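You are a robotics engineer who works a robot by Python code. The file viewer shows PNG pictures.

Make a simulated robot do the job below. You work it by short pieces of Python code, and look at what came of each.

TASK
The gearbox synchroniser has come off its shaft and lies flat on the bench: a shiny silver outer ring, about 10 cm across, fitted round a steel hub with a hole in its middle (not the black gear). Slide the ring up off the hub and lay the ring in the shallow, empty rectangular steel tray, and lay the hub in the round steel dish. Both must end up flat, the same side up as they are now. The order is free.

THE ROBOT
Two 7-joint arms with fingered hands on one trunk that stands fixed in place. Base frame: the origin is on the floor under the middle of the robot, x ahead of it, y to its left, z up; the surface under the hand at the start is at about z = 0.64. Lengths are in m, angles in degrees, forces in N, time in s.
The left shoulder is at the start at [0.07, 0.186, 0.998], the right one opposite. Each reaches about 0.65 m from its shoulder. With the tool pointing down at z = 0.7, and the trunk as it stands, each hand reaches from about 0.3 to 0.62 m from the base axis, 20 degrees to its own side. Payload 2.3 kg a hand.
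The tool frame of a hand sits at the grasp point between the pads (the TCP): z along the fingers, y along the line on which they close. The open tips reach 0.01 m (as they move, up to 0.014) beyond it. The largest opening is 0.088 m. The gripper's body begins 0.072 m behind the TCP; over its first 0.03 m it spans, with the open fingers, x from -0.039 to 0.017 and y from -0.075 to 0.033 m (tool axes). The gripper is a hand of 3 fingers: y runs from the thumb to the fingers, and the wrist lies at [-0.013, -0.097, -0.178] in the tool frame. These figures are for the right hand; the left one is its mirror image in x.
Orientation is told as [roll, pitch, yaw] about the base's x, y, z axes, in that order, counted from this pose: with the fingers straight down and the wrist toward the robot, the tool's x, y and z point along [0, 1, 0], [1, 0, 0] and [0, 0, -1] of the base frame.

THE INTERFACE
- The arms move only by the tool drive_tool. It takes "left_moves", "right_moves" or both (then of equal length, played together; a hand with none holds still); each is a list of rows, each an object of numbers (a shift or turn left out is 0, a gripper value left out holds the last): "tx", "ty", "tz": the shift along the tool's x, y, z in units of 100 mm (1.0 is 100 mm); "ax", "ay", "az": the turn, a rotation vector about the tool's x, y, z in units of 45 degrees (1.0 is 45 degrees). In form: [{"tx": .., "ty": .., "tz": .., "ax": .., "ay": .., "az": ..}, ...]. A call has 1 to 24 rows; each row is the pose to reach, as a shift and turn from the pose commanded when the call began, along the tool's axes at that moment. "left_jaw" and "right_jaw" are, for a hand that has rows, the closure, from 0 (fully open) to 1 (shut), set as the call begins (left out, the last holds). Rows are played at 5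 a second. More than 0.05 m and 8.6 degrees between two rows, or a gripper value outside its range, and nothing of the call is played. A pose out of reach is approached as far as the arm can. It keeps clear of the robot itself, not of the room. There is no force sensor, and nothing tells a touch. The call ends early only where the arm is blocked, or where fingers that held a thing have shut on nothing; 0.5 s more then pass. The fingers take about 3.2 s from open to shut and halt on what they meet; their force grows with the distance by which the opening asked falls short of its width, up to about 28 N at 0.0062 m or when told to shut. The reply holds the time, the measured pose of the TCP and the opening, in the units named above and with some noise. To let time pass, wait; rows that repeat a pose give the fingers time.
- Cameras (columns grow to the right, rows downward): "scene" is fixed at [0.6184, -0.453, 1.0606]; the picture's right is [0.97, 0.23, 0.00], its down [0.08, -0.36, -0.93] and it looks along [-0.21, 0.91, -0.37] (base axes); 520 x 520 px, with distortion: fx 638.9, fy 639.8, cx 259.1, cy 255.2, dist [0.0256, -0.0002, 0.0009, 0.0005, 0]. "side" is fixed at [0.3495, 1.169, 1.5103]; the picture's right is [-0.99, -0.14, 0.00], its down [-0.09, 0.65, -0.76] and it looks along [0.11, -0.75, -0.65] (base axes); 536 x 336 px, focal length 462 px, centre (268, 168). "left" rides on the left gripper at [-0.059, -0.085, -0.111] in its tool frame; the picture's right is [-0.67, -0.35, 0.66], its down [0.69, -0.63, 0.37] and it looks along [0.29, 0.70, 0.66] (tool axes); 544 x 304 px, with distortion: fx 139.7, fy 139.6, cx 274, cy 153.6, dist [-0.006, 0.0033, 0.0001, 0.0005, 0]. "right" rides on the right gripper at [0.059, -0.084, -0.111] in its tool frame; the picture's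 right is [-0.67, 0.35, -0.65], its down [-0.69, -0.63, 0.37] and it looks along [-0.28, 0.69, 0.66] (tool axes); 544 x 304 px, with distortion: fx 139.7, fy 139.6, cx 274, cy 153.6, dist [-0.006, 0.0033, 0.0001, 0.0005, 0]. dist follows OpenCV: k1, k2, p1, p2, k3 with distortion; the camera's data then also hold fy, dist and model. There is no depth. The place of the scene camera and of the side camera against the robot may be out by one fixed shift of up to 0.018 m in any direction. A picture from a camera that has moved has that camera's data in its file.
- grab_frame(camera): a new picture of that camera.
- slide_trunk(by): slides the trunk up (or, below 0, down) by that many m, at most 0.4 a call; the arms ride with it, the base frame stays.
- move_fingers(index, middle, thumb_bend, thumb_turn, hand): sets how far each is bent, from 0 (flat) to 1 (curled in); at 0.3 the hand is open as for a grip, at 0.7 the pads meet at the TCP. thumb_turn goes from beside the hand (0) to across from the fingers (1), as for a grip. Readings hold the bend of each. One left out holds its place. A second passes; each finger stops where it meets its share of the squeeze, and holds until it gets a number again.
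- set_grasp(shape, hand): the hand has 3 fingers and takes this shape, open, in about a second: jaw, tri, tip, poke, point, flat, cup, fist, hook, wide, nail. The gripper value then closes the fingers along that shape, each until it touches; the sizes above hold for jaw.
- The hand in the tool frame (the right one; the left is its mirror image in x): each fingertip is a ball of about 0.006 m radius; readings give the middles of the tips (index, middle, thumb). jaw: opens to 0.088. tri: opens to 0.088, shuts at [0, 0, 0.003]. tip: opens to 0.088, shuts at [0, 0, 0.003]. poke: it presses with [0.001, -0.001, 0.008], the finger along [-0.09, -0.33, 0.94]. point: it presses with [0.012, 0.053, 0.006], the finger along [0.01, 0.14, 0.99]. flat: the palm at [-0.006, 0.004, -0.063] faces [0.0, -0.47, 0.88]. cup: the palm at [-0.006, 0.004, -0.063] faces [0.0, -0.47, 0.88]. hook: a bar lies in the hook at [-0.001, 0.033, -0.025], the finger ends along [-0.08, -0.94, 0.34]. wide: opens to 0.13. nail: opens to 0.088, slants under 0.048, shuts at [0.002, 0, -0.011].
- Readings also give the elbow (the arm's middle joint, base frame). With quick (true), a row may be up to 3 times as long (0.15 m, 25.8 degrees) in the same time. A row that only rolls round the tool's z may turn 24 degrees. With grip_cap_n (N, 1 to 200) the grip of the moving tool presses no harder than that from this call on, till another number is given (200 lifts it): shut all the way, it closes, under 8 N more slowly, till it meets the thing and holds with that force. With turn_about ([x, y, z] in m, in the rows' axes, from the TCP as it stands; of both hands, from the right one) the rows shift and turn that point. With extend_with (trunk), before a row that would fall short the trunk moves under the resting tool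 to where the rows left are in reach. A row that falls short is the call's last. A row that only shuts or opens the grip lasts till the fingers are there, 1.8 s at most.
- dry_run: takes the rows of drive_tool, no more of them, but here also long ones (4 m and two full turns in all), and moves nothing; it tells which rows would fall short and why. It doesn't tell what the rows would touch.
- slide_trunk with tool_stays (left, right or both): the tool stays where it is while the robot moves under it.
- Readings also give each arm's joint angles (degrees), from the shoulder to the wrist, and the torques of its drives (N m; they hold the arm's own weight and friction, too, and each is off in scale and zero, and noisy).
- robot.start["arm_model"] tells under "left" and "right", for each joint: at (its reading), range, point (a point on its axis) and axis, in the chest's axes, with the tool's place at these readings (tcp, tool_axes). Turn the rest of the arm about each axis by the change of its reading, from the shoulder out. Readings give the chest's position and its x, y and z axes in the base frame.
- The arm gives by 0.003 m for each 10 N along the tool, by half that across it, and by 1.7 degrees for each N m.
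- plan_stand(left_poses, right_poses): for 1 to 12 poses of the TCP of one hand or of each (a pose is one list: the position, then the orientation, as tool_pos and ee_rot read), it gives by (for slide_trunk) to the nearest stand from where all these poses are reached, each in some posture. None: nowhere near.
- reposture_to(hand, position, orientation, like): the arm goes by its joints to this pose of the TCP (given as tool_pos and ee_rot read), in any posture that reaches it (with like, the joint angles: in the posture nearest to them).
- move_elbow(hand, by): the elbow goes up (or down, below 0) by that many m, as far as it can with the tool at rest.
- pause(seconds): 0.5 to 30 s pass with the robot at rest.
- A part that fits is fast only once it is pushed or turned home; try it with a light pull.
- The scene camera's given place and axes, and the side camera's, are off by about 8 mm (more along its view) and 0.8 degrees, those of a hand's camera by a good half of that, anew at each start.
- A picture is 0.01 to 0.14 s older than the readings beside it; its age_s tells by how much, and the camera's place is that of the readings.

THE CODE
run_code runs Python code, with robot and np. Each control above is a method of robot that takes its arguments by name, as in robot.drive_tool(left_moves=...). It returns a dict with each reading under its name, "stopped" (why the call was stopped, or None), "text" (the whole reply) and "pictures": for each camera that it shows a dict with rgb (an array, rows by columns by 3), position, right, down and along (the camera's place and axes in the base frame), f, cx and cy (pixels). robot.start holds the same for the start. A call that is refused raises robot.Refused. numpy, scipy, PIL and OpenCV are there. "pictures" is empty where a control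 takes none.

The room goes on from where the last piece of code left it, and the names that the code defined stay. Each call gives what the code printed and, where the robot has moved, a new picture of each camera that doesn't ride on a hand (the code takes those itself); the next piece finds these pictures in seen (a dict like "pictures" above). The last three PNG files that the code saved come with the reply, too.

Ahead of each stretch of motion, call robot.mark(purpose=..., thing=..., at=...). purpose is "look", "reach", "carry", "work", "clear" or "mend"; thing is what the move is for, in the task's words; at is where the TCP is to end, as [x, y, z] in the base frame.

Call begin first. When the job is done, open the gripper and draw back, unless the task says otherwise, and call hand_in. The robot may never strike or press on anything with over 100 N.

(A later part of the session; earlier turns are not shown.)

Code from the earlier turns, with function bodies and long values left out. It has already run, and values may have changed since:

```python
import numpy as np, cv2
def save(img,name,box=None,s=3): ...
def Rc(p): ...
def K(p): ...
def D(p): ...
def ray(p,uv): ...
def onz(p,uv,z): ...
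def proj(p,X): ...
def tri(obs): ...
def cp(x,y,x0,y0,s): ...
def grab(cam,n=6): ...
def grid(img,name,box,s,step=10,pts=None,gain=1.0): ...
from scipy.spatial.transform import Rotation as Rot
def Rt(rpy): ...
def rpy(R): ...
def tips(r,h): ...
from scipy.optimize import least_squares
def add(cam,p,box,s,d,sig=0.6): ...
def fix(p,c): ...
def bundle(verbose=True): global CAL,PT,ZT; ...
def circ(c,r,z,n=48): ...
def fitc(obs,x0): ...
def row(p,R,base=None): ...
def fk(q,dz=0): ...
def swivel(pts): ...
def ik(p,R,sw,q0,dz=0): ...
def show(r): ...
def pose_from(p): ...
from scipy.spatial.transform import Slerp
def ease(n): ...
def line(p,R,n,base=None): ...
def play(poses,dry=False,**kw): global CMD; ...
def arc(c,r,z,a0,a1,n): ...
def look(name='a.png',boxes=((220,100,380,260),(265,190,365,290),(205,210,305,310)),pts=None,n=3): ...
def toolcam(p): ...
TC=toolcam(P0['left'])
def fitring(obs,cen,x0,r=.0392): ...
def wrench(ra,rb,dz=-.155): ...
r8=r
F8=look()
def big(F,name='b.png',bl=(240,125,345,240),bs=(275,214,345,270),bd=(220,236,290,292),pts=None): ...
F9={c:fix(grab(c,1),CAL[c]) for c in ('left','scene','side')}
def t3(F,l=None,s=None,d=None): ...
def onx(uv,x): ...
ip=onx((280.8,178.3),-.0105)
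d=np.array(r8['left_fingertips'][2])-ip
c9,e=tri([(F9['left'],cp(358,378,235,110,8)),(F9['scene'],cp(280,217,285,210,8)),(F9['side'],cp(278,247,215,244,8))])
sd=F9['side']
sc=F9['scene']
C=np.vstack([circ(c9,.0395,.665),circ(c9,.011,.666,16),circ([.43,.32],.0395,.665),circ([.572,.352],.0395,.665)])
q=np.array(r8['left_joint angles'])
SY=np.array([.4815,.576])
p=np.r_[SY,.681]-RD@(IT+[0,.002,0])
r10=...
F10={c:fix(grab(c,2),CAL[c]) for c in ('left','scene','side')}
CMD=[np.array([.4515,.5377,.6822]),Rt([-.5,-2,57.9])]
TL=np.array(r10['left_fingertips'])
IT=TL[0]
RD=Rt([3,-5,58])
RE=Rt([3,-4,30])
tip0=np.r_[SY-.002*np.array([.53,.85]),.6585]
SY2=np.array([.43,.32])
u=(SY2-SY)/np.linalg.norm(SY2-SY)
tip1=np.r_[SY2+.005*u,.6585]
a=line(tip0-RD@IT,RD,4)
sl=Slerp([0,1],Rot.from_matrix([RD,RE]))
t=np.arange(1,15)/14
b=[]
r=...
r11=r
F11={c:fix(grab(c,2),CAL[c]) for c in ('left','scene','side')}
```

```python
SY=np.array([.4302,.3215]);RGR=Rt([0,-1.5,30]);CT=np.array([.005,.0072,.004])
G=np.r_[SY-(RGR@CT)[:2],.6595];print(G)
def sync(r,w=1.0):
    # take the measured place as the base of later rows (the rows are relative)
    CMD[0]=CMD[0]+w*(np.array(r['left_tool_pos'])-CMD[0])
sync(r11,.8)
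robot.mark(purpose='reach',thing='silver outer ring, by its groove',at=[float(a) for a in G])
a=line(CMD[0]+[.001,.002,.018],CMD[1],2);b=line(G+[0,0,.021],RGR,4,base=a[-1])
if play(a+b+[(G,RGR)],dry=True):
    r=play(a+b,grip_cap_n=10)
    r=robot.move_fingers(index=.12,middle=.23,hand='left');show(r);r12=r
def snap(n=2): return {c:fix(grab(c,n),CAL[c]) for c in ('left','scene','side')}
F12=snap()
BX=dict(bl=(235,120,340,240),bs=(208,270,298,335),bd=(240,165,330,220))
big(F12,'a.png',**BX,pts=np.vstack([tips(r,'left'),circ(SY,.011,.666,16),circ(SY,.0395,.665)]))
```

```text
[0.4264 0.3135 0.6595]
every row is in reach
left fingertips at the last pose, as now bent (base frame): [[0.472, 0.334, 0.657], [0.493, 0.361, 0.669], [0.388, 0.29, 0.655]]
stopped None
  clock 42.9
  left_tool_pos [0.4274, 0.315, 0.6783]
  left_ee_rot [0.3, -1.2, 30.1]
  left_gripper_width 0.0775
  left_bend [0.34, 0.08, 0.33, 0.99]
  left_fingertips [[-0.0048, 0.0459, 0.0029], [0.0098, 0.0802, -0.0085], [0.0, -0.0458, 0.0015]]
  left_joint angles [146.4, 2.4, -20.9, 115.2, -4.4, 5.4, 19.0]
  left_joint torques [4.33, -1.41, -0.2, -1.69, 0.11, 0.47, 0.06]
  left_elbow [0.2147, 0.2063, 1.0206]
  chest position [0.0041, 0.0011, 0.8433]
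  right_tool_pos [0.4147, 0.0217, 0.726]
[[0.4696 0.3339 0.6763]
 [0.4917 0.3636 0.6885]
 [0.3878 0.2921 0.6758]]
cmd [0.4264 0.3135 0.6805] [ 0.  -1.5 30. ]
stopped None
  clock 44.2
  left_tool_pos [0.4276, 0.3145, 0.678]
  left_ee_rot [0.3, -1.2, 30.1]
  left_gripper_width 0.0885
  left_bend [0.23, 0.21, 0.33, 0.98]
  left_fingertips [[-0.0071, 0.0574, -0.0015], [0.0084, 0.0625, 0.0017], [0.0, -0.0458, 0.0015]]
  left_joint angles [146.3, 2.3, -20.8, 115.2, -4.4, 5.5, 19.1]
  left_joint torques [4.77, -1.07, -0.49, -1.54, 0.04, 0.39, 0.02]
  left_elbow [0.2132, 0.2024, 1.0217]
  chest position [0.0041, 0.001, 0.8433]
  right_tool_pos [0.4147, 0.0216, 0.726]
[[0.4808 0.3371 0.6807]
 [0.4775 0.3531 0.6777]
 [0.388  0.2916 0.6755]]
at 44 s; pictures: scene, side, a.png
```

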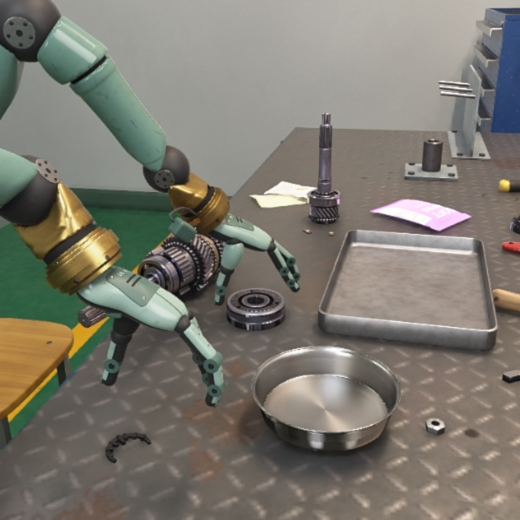

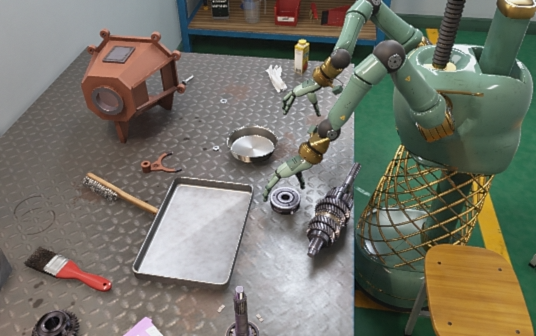

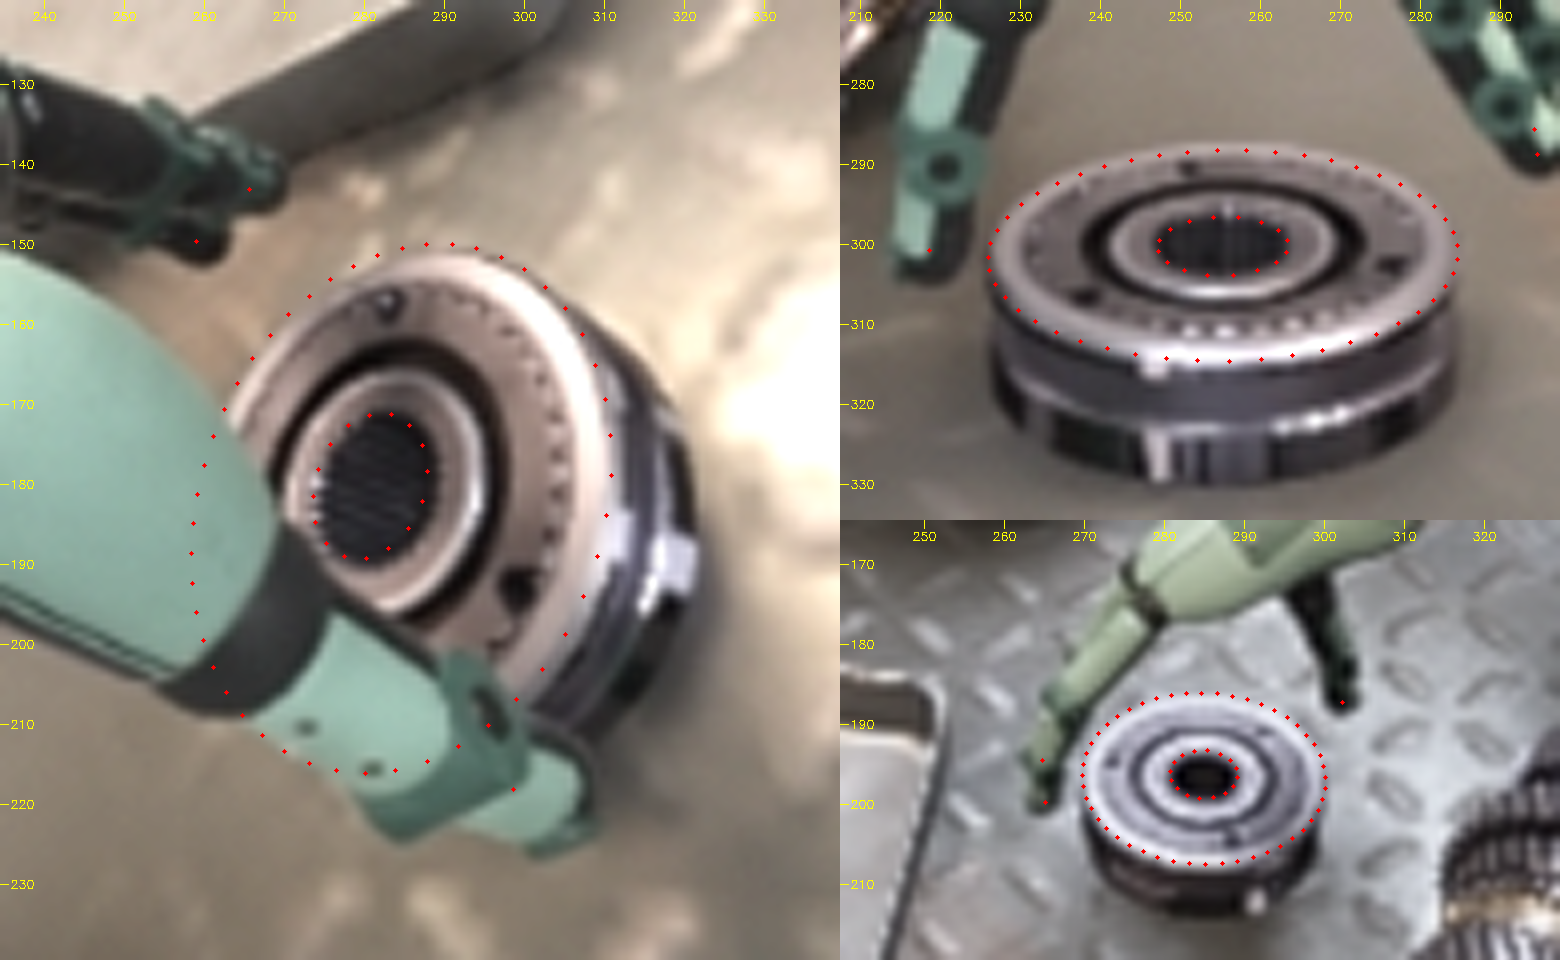

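```python
sync(r12)
r=play(line(G,RGR,4))
if r['stopped'] is None and np.linalg.norm(np.array(r['left_tool_pos'])-G)<.0022:
    r13a=r
    r=robot.move_fingers(middle=.45,thumb_bend=.58,hand='left');show(r)
r13=r;F13=snap()
big(F13,'a.png',**BX,pts=np.vstack([tips(r,'left'),circ(SY,.0395,.665,24)]))
print('radial',np.linalg.norm(tips(r,'left')[:,:2]-SY,axis=1))
```

```text
stopped None
  clock 45.3
  left_tool_pos [0.4269, 0.3118, 0.6599]
  left_ee_rot [0.3, -1.2, 30.1]
  left_gripper_width 0.0888
  left_bend [0.22, 0.23, 0.33, 0.98]
  left_fingertips [[-0.0067, 0.0584, -0.0012], [0.0089, 0.0598, 0.0022], [0.0, -0.0458, 0.0015]]
  left_joint angles [142.6, 2.5, -20.5, 115.8, -3.7, 9.6, 19.5]
  left_joint torques [4.9, -0.55, -0.6, -1.58, 0.03, 0.42, 0.03]
  left_elbow [0.2252, 0.2038, 1.0117]
  chest position [0.0042, 0.001, 0.8433]
  right_tool_pos [0.4148, 0.0216, 0.726]
[[0.4808 0.3353 0.6623]
 [0.4742 0.3495 0.659 ]
 [0.3873 0.2889 0.6574]]
cmd [0.4264 0.3135 0.6595] [ 0.  -1.5 30. ]
stopped None
  clock 47.2
  left_tool_pos [0.4268, 0.3121, 0.6601]
  left_ee_rot [0.2, -1.2, 30.1]
  left_gripper_width 0.0795
  left_bend [0.22, 0.3, 0.45, 0.96]
  left_fingertips [[-0.0068, 0.0577, -0.0012], [0.01, 0.0505, 0.0039], [-0.0041, -0.0359, 0.0038]]
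  left_joint angles [142.7, 2.6, -20.5, 115.8, -3.8, 9.4, 19.4]
  left_joint torques [6.01, -0.74, -1.12, -2.15, 0.06, 0.66, 0.0]
  left_elbow [0.2272, 0.2051, 1.0087]
  chest position [0.0047, 0.0015, 0.8428]
  right_tool_pos [0.4149, 0.0217, 0.7259]
[[0.4801 0.3351 0.6625]
 [0.4655 0.3461 0.6573]
 [0.3979 0.2906 0.6555]]
radial [0.0517 0.0431 0.0447]
at 47 s; pictures: scene, side, a.png
```

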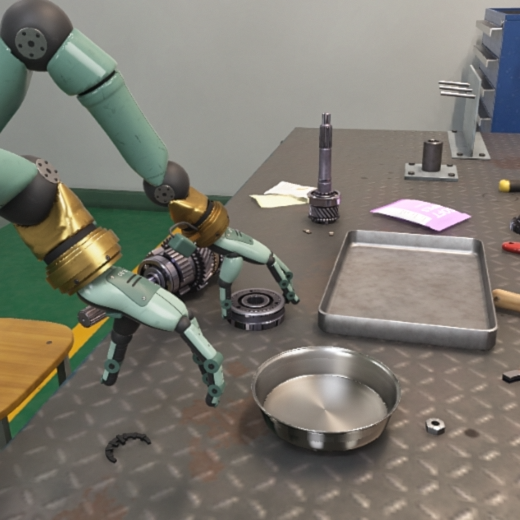

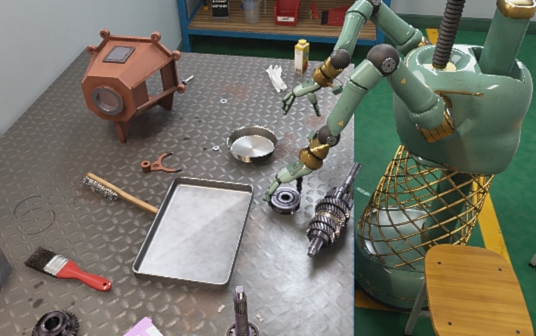

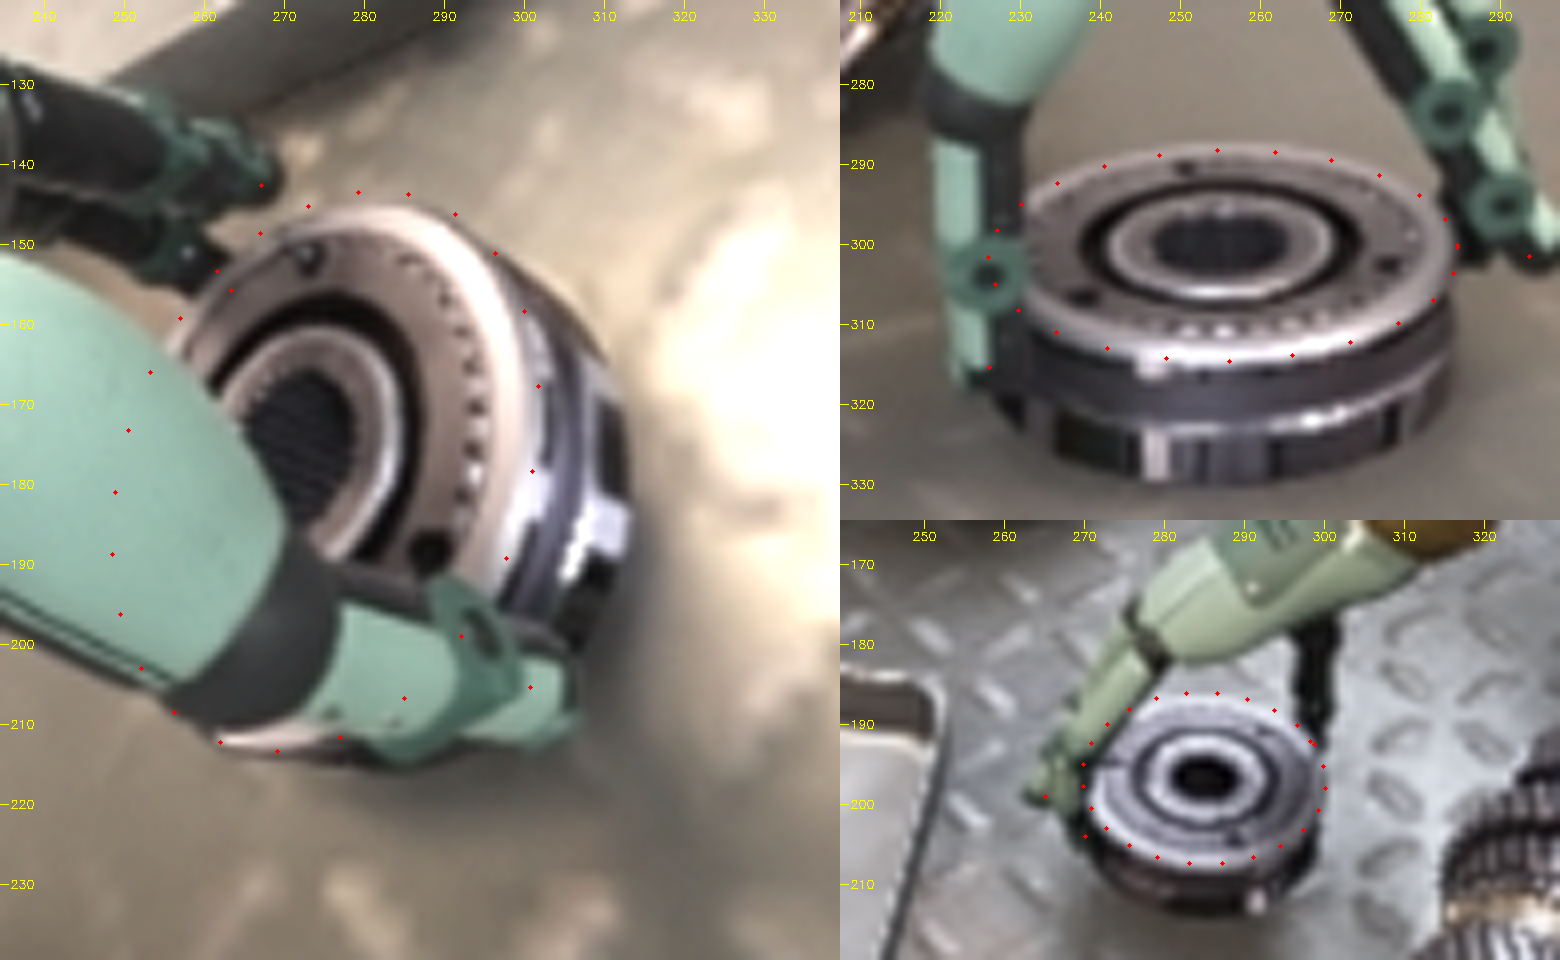

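```python
def ring_tool(pts,box,s,n,r=.0392,x0=(0,0,-.005)):
    uv=[cp(*a,box[0],box[1],s) for a in pts]
    def res(c):
        o=[]
        for u in uv:
            d=ray(TC,u);X=TC['position']+d*((c-TC['position'])@n)/(d@n);o.append((np.linalg.norm(X-c)-r)*1000)
        return o
    q=least_squares(res,x0,x_scale=.001);return q.x,np.std(q.fun)
R=Rt(r13['left_ee_rot']);n=R.T@[0,0,1]
c,e=ring_tool([(375,205),(290,232),(200,325),(450,228),(500,300),(524,400),(520,500),(500,590),(250,752)],(235,120),8,n);print(c,e,np.array(r13['left_tool_pos'])+R@c)
cw,e=tri([(F13['scene'],cp(1219-840,244,208,270,8)),(F13['side'],cp(1204-840,776-520,240,165,8))]);c2=R.T@(cw-r13['left_tool_pos']);print(cw,c2)
TL=np.array(r13['left_fingertips']);u=(TL[1]-TL[2])[:2];u/=np.linalg.norm(u)
for k in (c,c2): print('offset',(k[:2]-TL[2,:2])@[u[1],-u[0]])
ip=onx(cp(483,643,235,120,8),-.0125);d=TL[2]-ip;print(ip,np.hypot(*d[1:]),np.degrees(np.arctan2(d[1],d[2])))
```

```text
[0.0087 0.008  0.0001] 0.9422105173936074 [0.4294 0.3237 0.6602]
[0.4296 0.3222 0.6659] [ 0.0073  0.0077 -0.0056]
offset 0.005595057353456975
offset 0.004275143379298827
[-0.0125 -0.0402 -0.0182] 0.0223633781342768 11.033075808838115
at 47 s; pictures: none, as the robot has not moved
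```

```python
robot.mark(purpose='mend',thing='silver outer ring, grip centred',at=[float(a) for a in np.array(r13['left_tool_pos'])+RGR@[.0045,0,0]])
r=robot.move_fingers(middle=.25,thumb_bend=.38,hand='left');show(r)
CMD[0]=np.array([.4268,.312,.660])
TL=np.array(r['left_fingertips']);dx=.0076-(TL[1,0]+TL[2,0]-.001)/2;print('dx',dx)
G=CMD[0]+RGR@[dx,0,0]+[0,0,-.0007]
r=play(line(G,RGR,2))
r=robot.move_fingers(middle=.45,thumb_bend=.58,hand='left');show(r)
r14=r;F14=snap();SY=np.array([.4297,.3222])
big(F14,'a.png',**BX,pts=np.vstack([tips(r,'left'),circ(SY,.0395,.665,24)]))
print('radial',np.linalg.norm(tips(r,'left')[:,:2]-SY,axis=1))
T_=tips(r,'left');u=(T_[1]-T_[2])[:2];u/=np.linalg.norm(u);print('offset',(SY-T_[2,:2])@[-u[1],u[0]])
```

```text
stopped None
  clock 48.0
  left_tool_pos [0.4267, 0.3131, 0.6614]
  left_ee_rot [0.2, -1.2, 30.1]
  left_gripper_width 0.0867
  left_bend [0.22, 0.25, 0.35, 0.97]
  left_fingertips [[-0.0068, 0.0577, -0.0012], [0.009, 0.0583, 0.0016], [-0.001, -0.0435, 0.0026]]
  left_joint angles [142.8, 2.6, -20.6, 115.7, -3.8, 9.3, 19.4]
  left_joint torques [5.03, -1.47, -0.44, -1.29, 0.04, 0.43, 0.01]
  left_elbow [0.2272, 0.2051, 1.0087]
  chest position [0.0043, 0.0013, 0.8428]
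  right_tool_pos [0.4148, 0.0217, 0.7259]
[[0.48   0.3361 0.6638]
 [0.4726 0.3501 0.6611]
 [0.3896 0.2905 0.6579]]
dx 0.0040999999999999995
stopped None
  clock 48.8
  left_tool_pos [0.4243, 0.3158, 0.6607]
  left_ee_rot [0.1, -1.2, 30.1]
  left_gripper_width 0.0868
  left_bend [0.22, 0.25, 0.35, 0.97]
  left_fingertips [[-0.0068, 0.0577, -0.0012], [0.009, 0.0583, 0.0016], [-0.001, -0.0435, 0.0026]]
  left_joint angles [142.9, 3.5, -21.0, 116.1, -4.3, 9.9, 19.0]
  left_joint torques [5.15, -1.56, -0.62, -1.36, 0.06, 0.41, 0.02]
  left_elbow [0.2249, 0.2068, 1.0099]
  chest position [0.0043, 0.0014, 0.8428]
  right_tool_pos [0.4147, 0.0217, 0.726]
[[0.4776 0.3388 0.6631]
 [0.4702 0.3528 0.6603]
 [0.3872 0.2932 0.6572]]
cmd [0.4248 0.3156 0.6593] [ 0.  -1.5 30. ]
stopped None
  clock 50.0
  left_tool_pos [0.424, 0.3156, 0.6605]
  left_ee_rot [0.0, -1.2, 30.1]
  left_gripper_width 0.0789
  left_bend [0.21, 0.29, 0.34, 0.96]
  left_fingertips [[-0.0069, 0.0591, -0.0009], [0.0118, 0.0511, 0.003], [-0.0048, -0.0352, 0.0044]]
  left_joint angles [142.9, 3.6, -20.9, 116.0, -4.3, 9.7, 19.0]
  left_joint torques [5.38, -1.73, -0.5, -2.28, 0.12, 0.66, 0.05]
  left_elbow [0.2249, 0.2068, 1.0099]
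  chest position [0.0038, 0.0018, 0.8429]
  right_tool_pos [0.4147, 0.0217, 0.7261]
[[0.4786 0.3393 0.6626]
 [0.4623 0.3515 0.6586]
 [0.396  0.2938 0.6554]]
radial [0.0518 0.0438 0.044 ]
offset -0.0006776677975398462
at 50 s; pictures: scene, side, a.png
```

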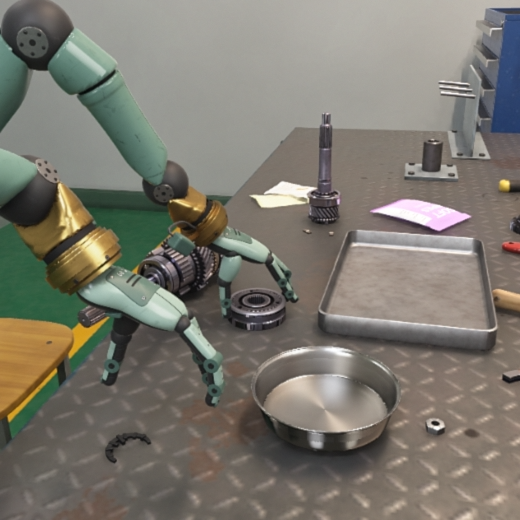

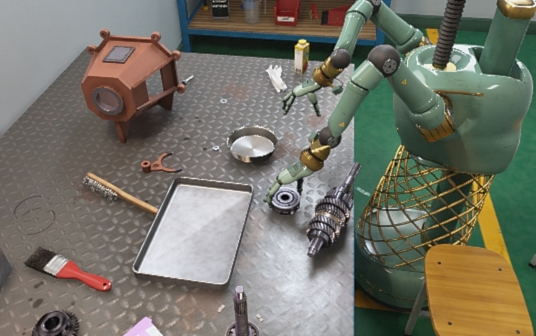

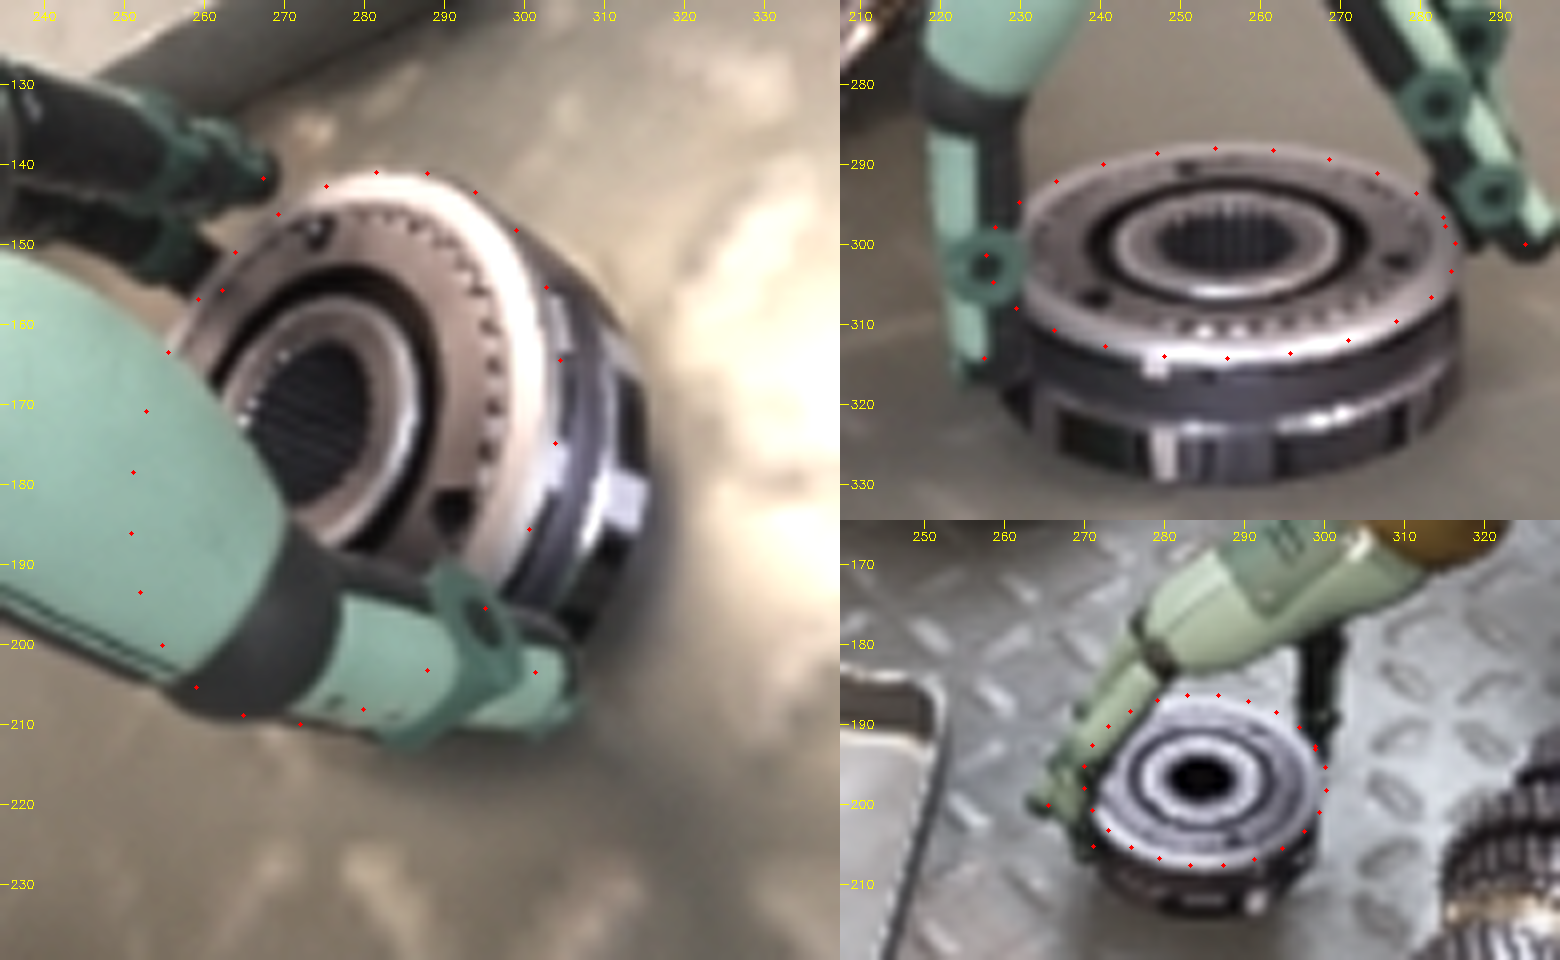

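```python
G=np.array([.4241,.3157,.6605]);CMD[0]=G.copy()
robot.mark(purpose='work',thing='silver outer ring, slid up off the hub',at=[float(a) for a in G+[0,0,.048]])
r=play(line(G+[0,0,.008],RGR,4));r15=r
print('force on hand',wrench(r13a,r15))
F15=snap()
big(F15,'a.png',**BX,pts=np.vstack([tips(r,'left')]))
```

```text
stopped None
  clock 51.1
  left_tool_pos [0.4243, 0.3158, 0.6663]
  left_ee_rot [0.0, -1.3, 30.1]
  left_gripper_width 0.0798
  left_bend [0.21, 0.29, 0.34, 0.96]
  left_fingertips [[-0.0074, 0.0601, -0.0021], [0.0107, 0.0516, 0.0034], [-0.0041, -0.035, 0.0034]]
  left_joint angles [144.6, 3.3, -21.1, 116.2, -4.5, 8.4, 18.8]
  left_joint torques [5.84, -1.5, -0.89, -2.56, 0.07, 0.79, 0.03]
  left_elbow [0.2211, 0.2105, 1.0183]
  chest position [0.0044, 0.0016, 0.8423]
  right_tool_pos [0.4148, 0.0216, 0.726]
[[0.48   0.3395 0.6698]
 [0.4636 0.351  0.6641]
 [0.3962 0.2947 0.6621]]
cmd [0.4241 0.3157 0.6685] [ 0.  -1.5 30. ]
force on hand [-0.8334 -0.351  -2.8397]
at 51 s; pictures: scene, side, a.png
```

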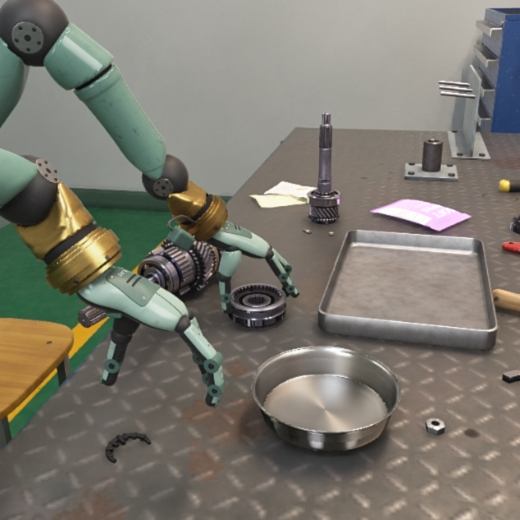

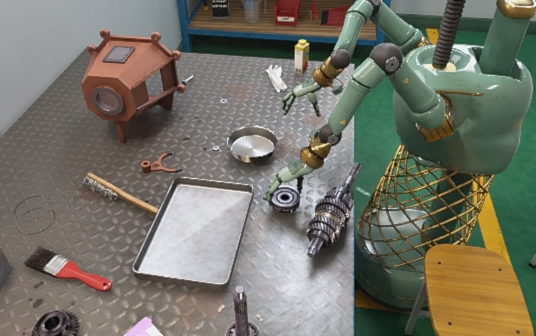

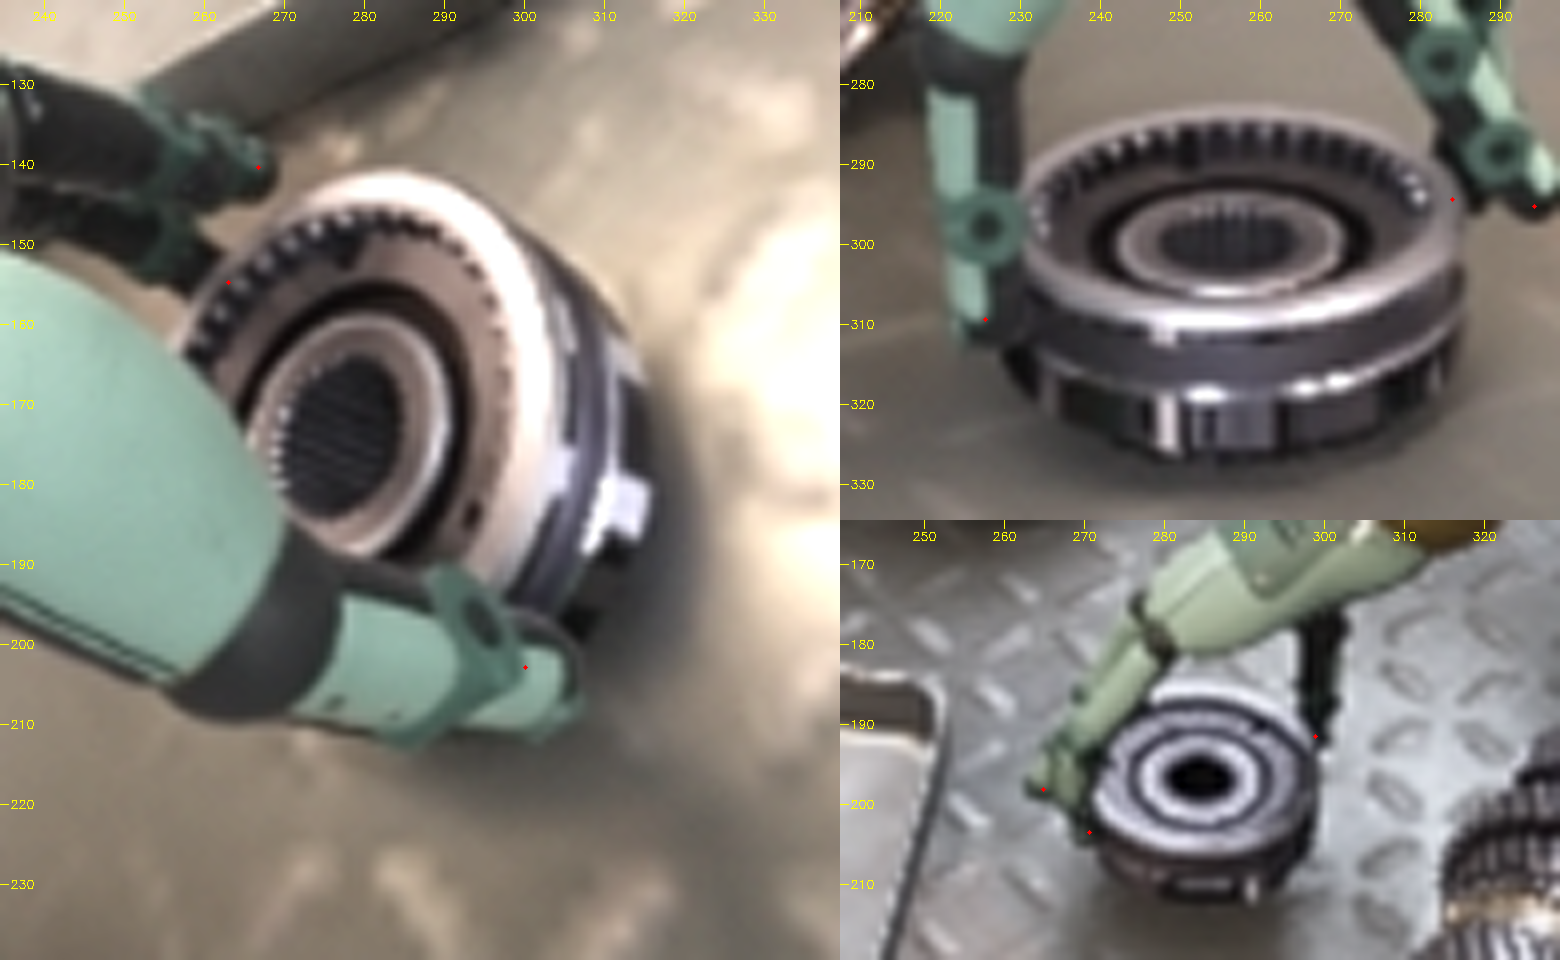

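```python
r=play([(G+[0,0,h],RGR) for h in (.011,.015,.020,.025,.031,.038,.045,.051,.055)]);r16=r
F16=snap()
big(F16,'a.png',bl=(235,120,340,240),bs=(208,240,298,335),bd=(240,155,330,220),pts=np.vstack([tips(r,'left')]))
sd=F16['side'];sc=F16['scene']
grid(sd['rgb'],'b.png',(120,150,330,300),5,20)
```

```text
stopped None
  clock 53.4
  left_tool_pos [0.4256, 0.3155, 0.7162]
  left_ee_rot [0.1, -1.2, 30.2]
  left_gripper_width 0.0714
  left_bend [0.19, 0.36, 0.58, 0.97]
  left_fingertips [[-0.0075, 0.0614, -0.0027], [0.0101, 0.0434, 0.0042], [-0.0043, -0.0246, 0.004]]
  left_joint angles [153.8, 2.1, -21.5, 114.5, -5.4, -2.4, 17.7]
  left_joint torques [3.99, -1.21, -0.44, -1.93, 0.01, 0.43, 0.02]
  left_elbow [0.1899, 0.2042, 1.0391]
  chest position [0.0039, 0.0011, 0.843]
  right_tool_pos [0.4147, 0.0216, 0.726]
[[0.4824 0.3399 0.7202]
 [0.4581 0.3461 0.7129]
 [0.4066 0.2995 0.7117]]
cmd [0.4241 0.3157 0.7155] [ 0.  -1.5 30. ]
at 53 s; pictures: scene, side, a.png, b.png
```

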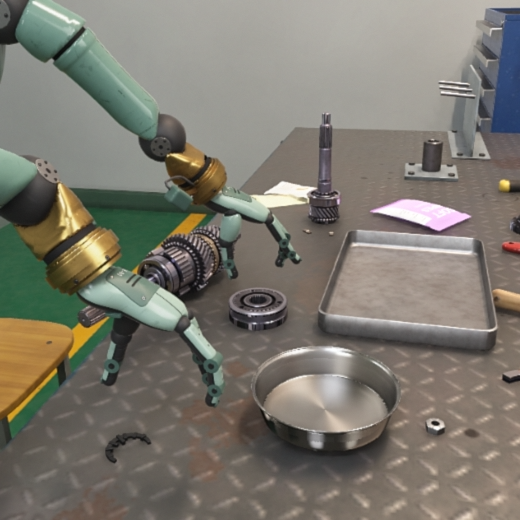

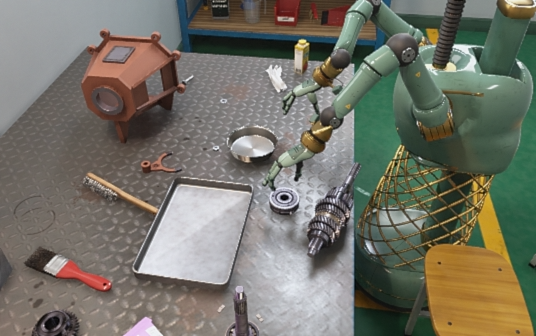

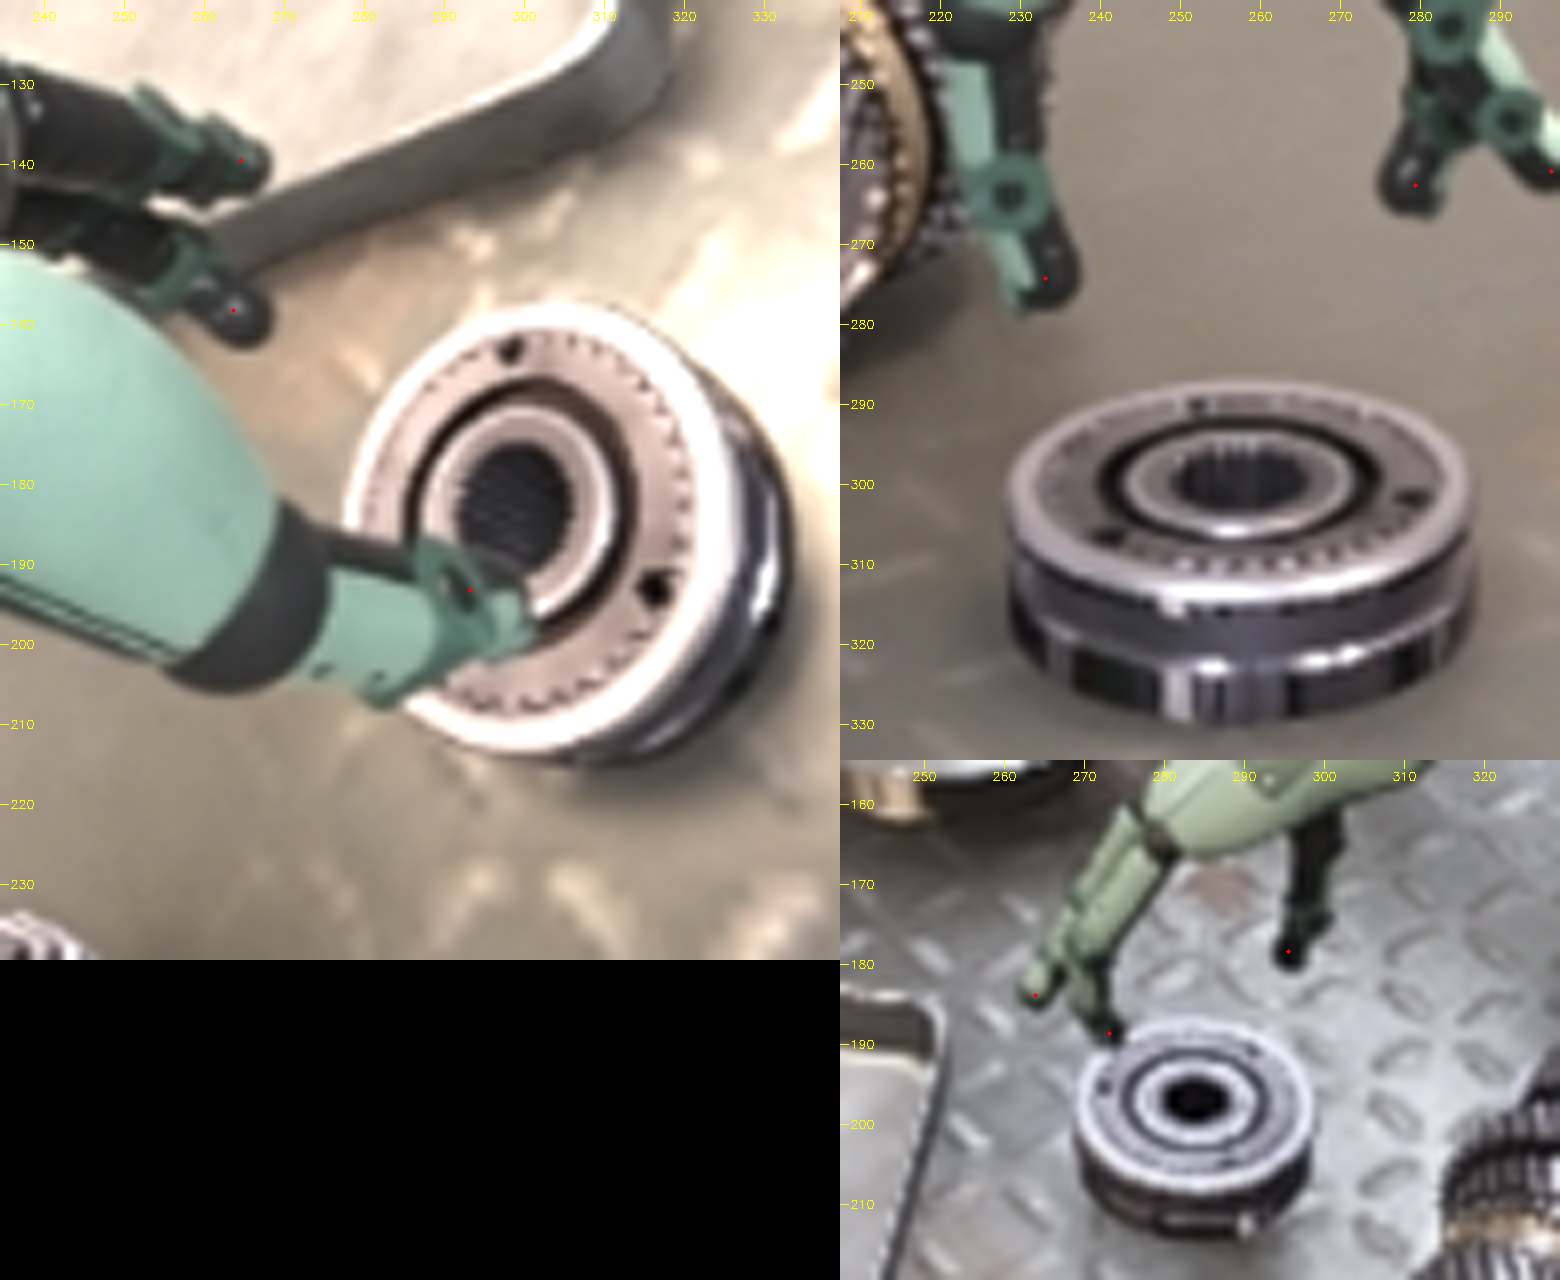

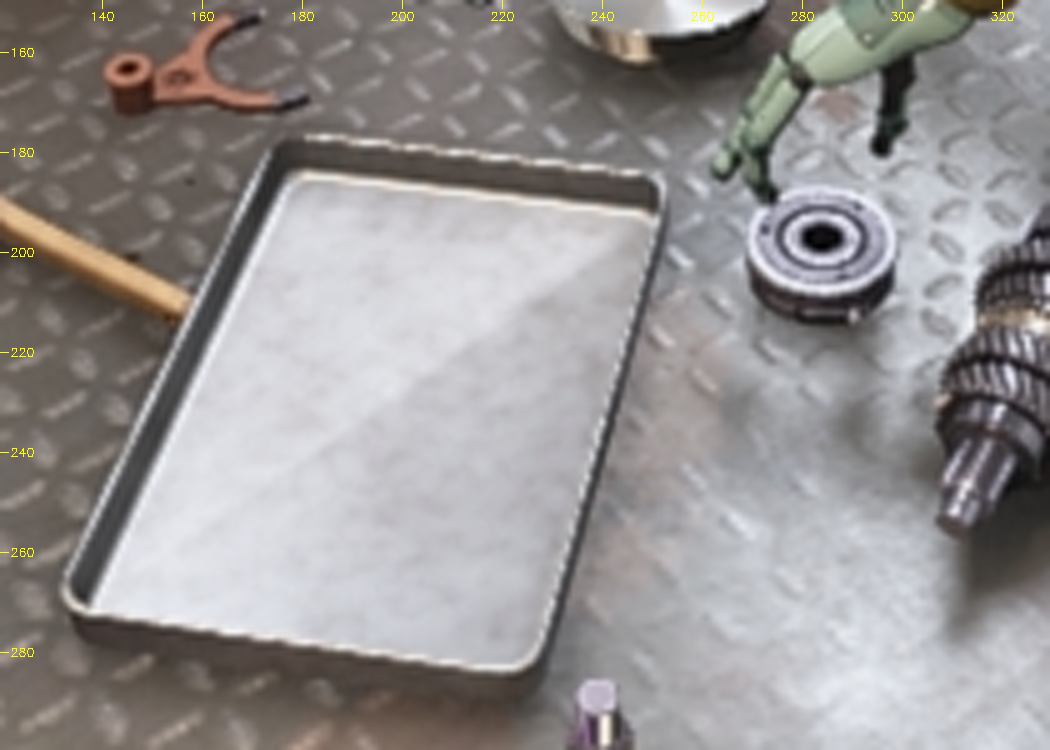

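```python
ob=[(F16['scene'],cp(400,480,208,240,8)),(F16['side'],cp(355,340,240,155,8)),(F16['left'],cp(513,508,235,120,8))]
print(tri(ob[:2]),tri(ob),onz(*ob[2],.666))
SY=tri(ob)[0][:2]
RGR=Rt([0,-.5,30]);CT=np.array([.0033,.0072,.004])
G=np.r_[SY-(RGR@CT)[:2],.6585];print(G)
robot.mark(purpose='mend',thing='silver outer ring, gripped anew by its groove',at=[float(a) for a in G])
sync(r16);CMD[1]=Rt([.1,-1.25,30.1])
r=play(line(G+[0,0,.024],RGR,4),grip_cap_n=20)
r=robot.move_fingers(index=0.0,thumb_bend=.37,hand='left');show(r)
r17=r;F17=snap()
big(F17,'a.png',bl=(225,105,340,225),bs=(208,250,318,335),bd=(230,165,340,220),pts=np.vstack([tips(r,'left'),circ(SY,.0395,.665,24)]))
```

```text
(array([0.4325, 0.3245, 0.6658]), [np.float64(4.530038492039879e-05), np.float64(4.530038492030028e-05)]) (array([0.4324, 0.3234, 0.6652]), [np.float64(0.0010748609253852421), np.float64(0.00044819035047989034), np.float64(0.0011364023343874478)]) [0.4314 0.3217 0.666 ]
[0.4278 0.3169 0.6585]
stopped None
  clock 54.7
  left_tool_pos [0.4276, 0.3171, 0.6826]
  left_ee_rot [0.3, -0.7, 30.2]
  left_gripper_width 0.0798
  left_bend [0.12, 0.36, 0.6, 0.97]
  left_fingertips [[-0.0076, 0.0701, -0.0092], [0.0101, 0.0434, 0.0042], [-0.0043, -0.0246, 0.004]]
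  left_joint angles [147.0, 3.4, -21.2, 114.2, -4.8, 3.5, 18.1]
  left_joint torques [5.23, -1.38, -0.41, -1.5, 0.03, 0.38, 0.02]
  left_elbow [0.212, 0.2089, 1.0218]
  chest position [0.0041, 0.0012, 0.843]
  right_tool_pos [0.4147, 0.0217, 0.726]
[[0.4919 0.3457 0.6926]
 [0.4601 0.3477 0.679 ]
 [0.4085 0.3011 0.6783]]
cmd [0.4278 0.3169 0.6825] [ 0.  -0.5 30. ]
stopped None
  clock 56.0
  left_tool_pos [0.4276, 0.317, 0.6829]
  left_ee_rot [0.3, -0.7, 30.2]
  left_gripper_width 0.1134
  left_bend [0.0, 0.36, 0.33, 0.98]
  left_fingertips [[-0.0101, 0.0817, -0.0216], [0.0101, 0.0434, 0.0042], [-0.0026, -0.0444, 0.0026]]
  left_joint angles [147.0, 3.4, -21.2, 114.2, -4.8, 3.5, 18.1]
  left_joint torques [4.78, -1.14, -0.43, -1.66, 0.05, 0.39, 0.02]
  left_elbow [0.212, 0.2089, 1.0218]
  chest position [0.004, 0.0012, 0.843]
  right_tool_pos [0.4147, 0.0216, 0.726]
[[0.5031 0.3491 0.7054]
 [0.4601 0.3476 0.6793]
 [0.3906 0.2924 0.6797]]
at 56 s; pictures: scene, side, a.png
```

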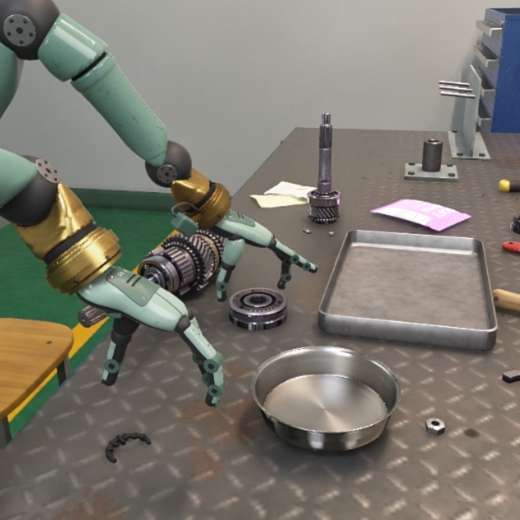

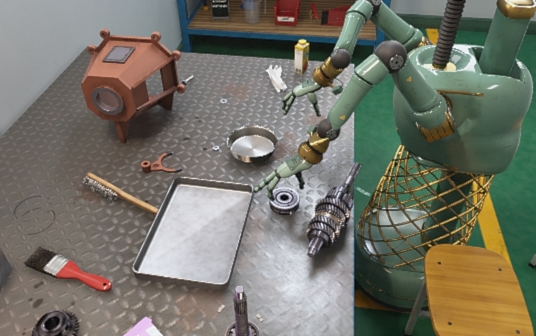

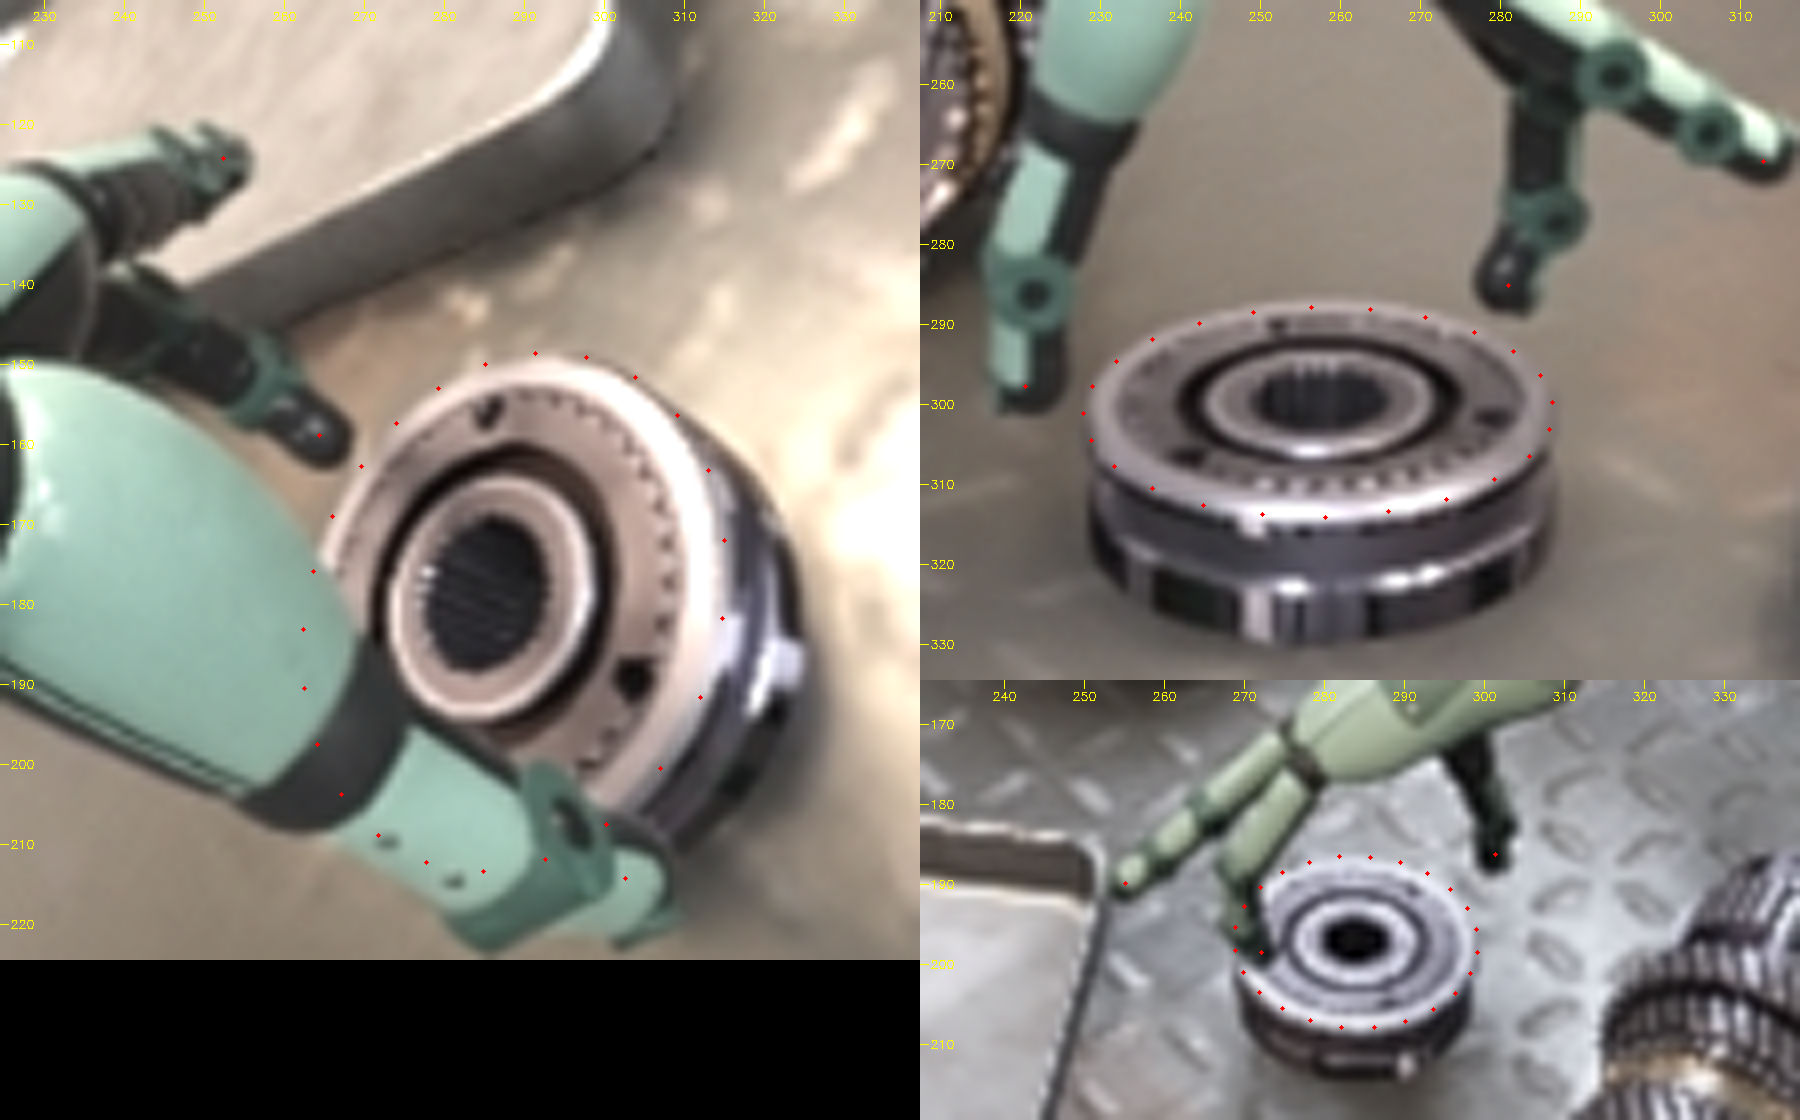

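```python
r=robot.move_fingers(middle=.24,hand='left')
sync(r);G=G+[0,0,-.0005]
r=play(line(G,RGR,4));r18a=r
if r['stopped'] is None and np.linalg.norm(np.array(r['left_tool_pos'])-G)<.0016:
    r=robot.move_fingers(middle=.6,thumb_bend=.62,hand='left');show(r)
r18=r;F18=snap()
BX=dict(bl=(235,120,340,240),bs=(208,265,303,335),bd=(235,170,330,220))
big(F18,'a.png',**BX,pts=np.vstack([tips(r,'left'),circ(SY,.0395,.665,24)]))
def gripgeo(r,c):
    T_=tips(r,'left');u=(T_[1]-T_[2])[:2];d=np.linalg.norm(u);u/=d;print('radial',np.linalg.norm(T_[:,:2]-c,axis=1),'span',d,'offset',(c-T_[2,:2])@[-u[1],u[0]])
gripgeo(r,SY)
```

```text
stopped None
  clock 58.4
  left_tool_pos [0.4267, 0.3181, 0.6565]
  left_ee_rot [0.3, -0.7, 30.2]
  left_gripper_width 0.1144
  left_bend [0.0, 0.24, 0.33, 1.0]
  left_fingertips [[-0.0101, 0.0817, -0.0216], [0.0086, 0.0577, 0.0018], [-0.0009, -0.0453, 0.0037]]
  left_joint angles [141.9, 3.9, -20.8, 114.8, -4.0, 9.1, 18.6]
  left_joint torques [5.37, -1.53, -0.5, -1.47, 0.05, 0.36, 0.02]
  left_elbow [0.2273, 0.2114, 1.0085]
  chest position [0.0041, 0.0012, 0.843]
  right_tool_pos [0.4147, 0.0217, 0.726]
[[0.5022 0.3502 0.679 ]
 [0.4723 0.3546 0.6555]
 [0.388  0.2946 0.6522]]
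cmd [0.4278 0.3169 0.658 ] [ 0.  -0.5 30. ]
radial [0.0748 0.0506 0.0529] span 0.10340488016356043 offset -0.0023096351198033174
at 58 s; pictures: scene, side, a.png
```

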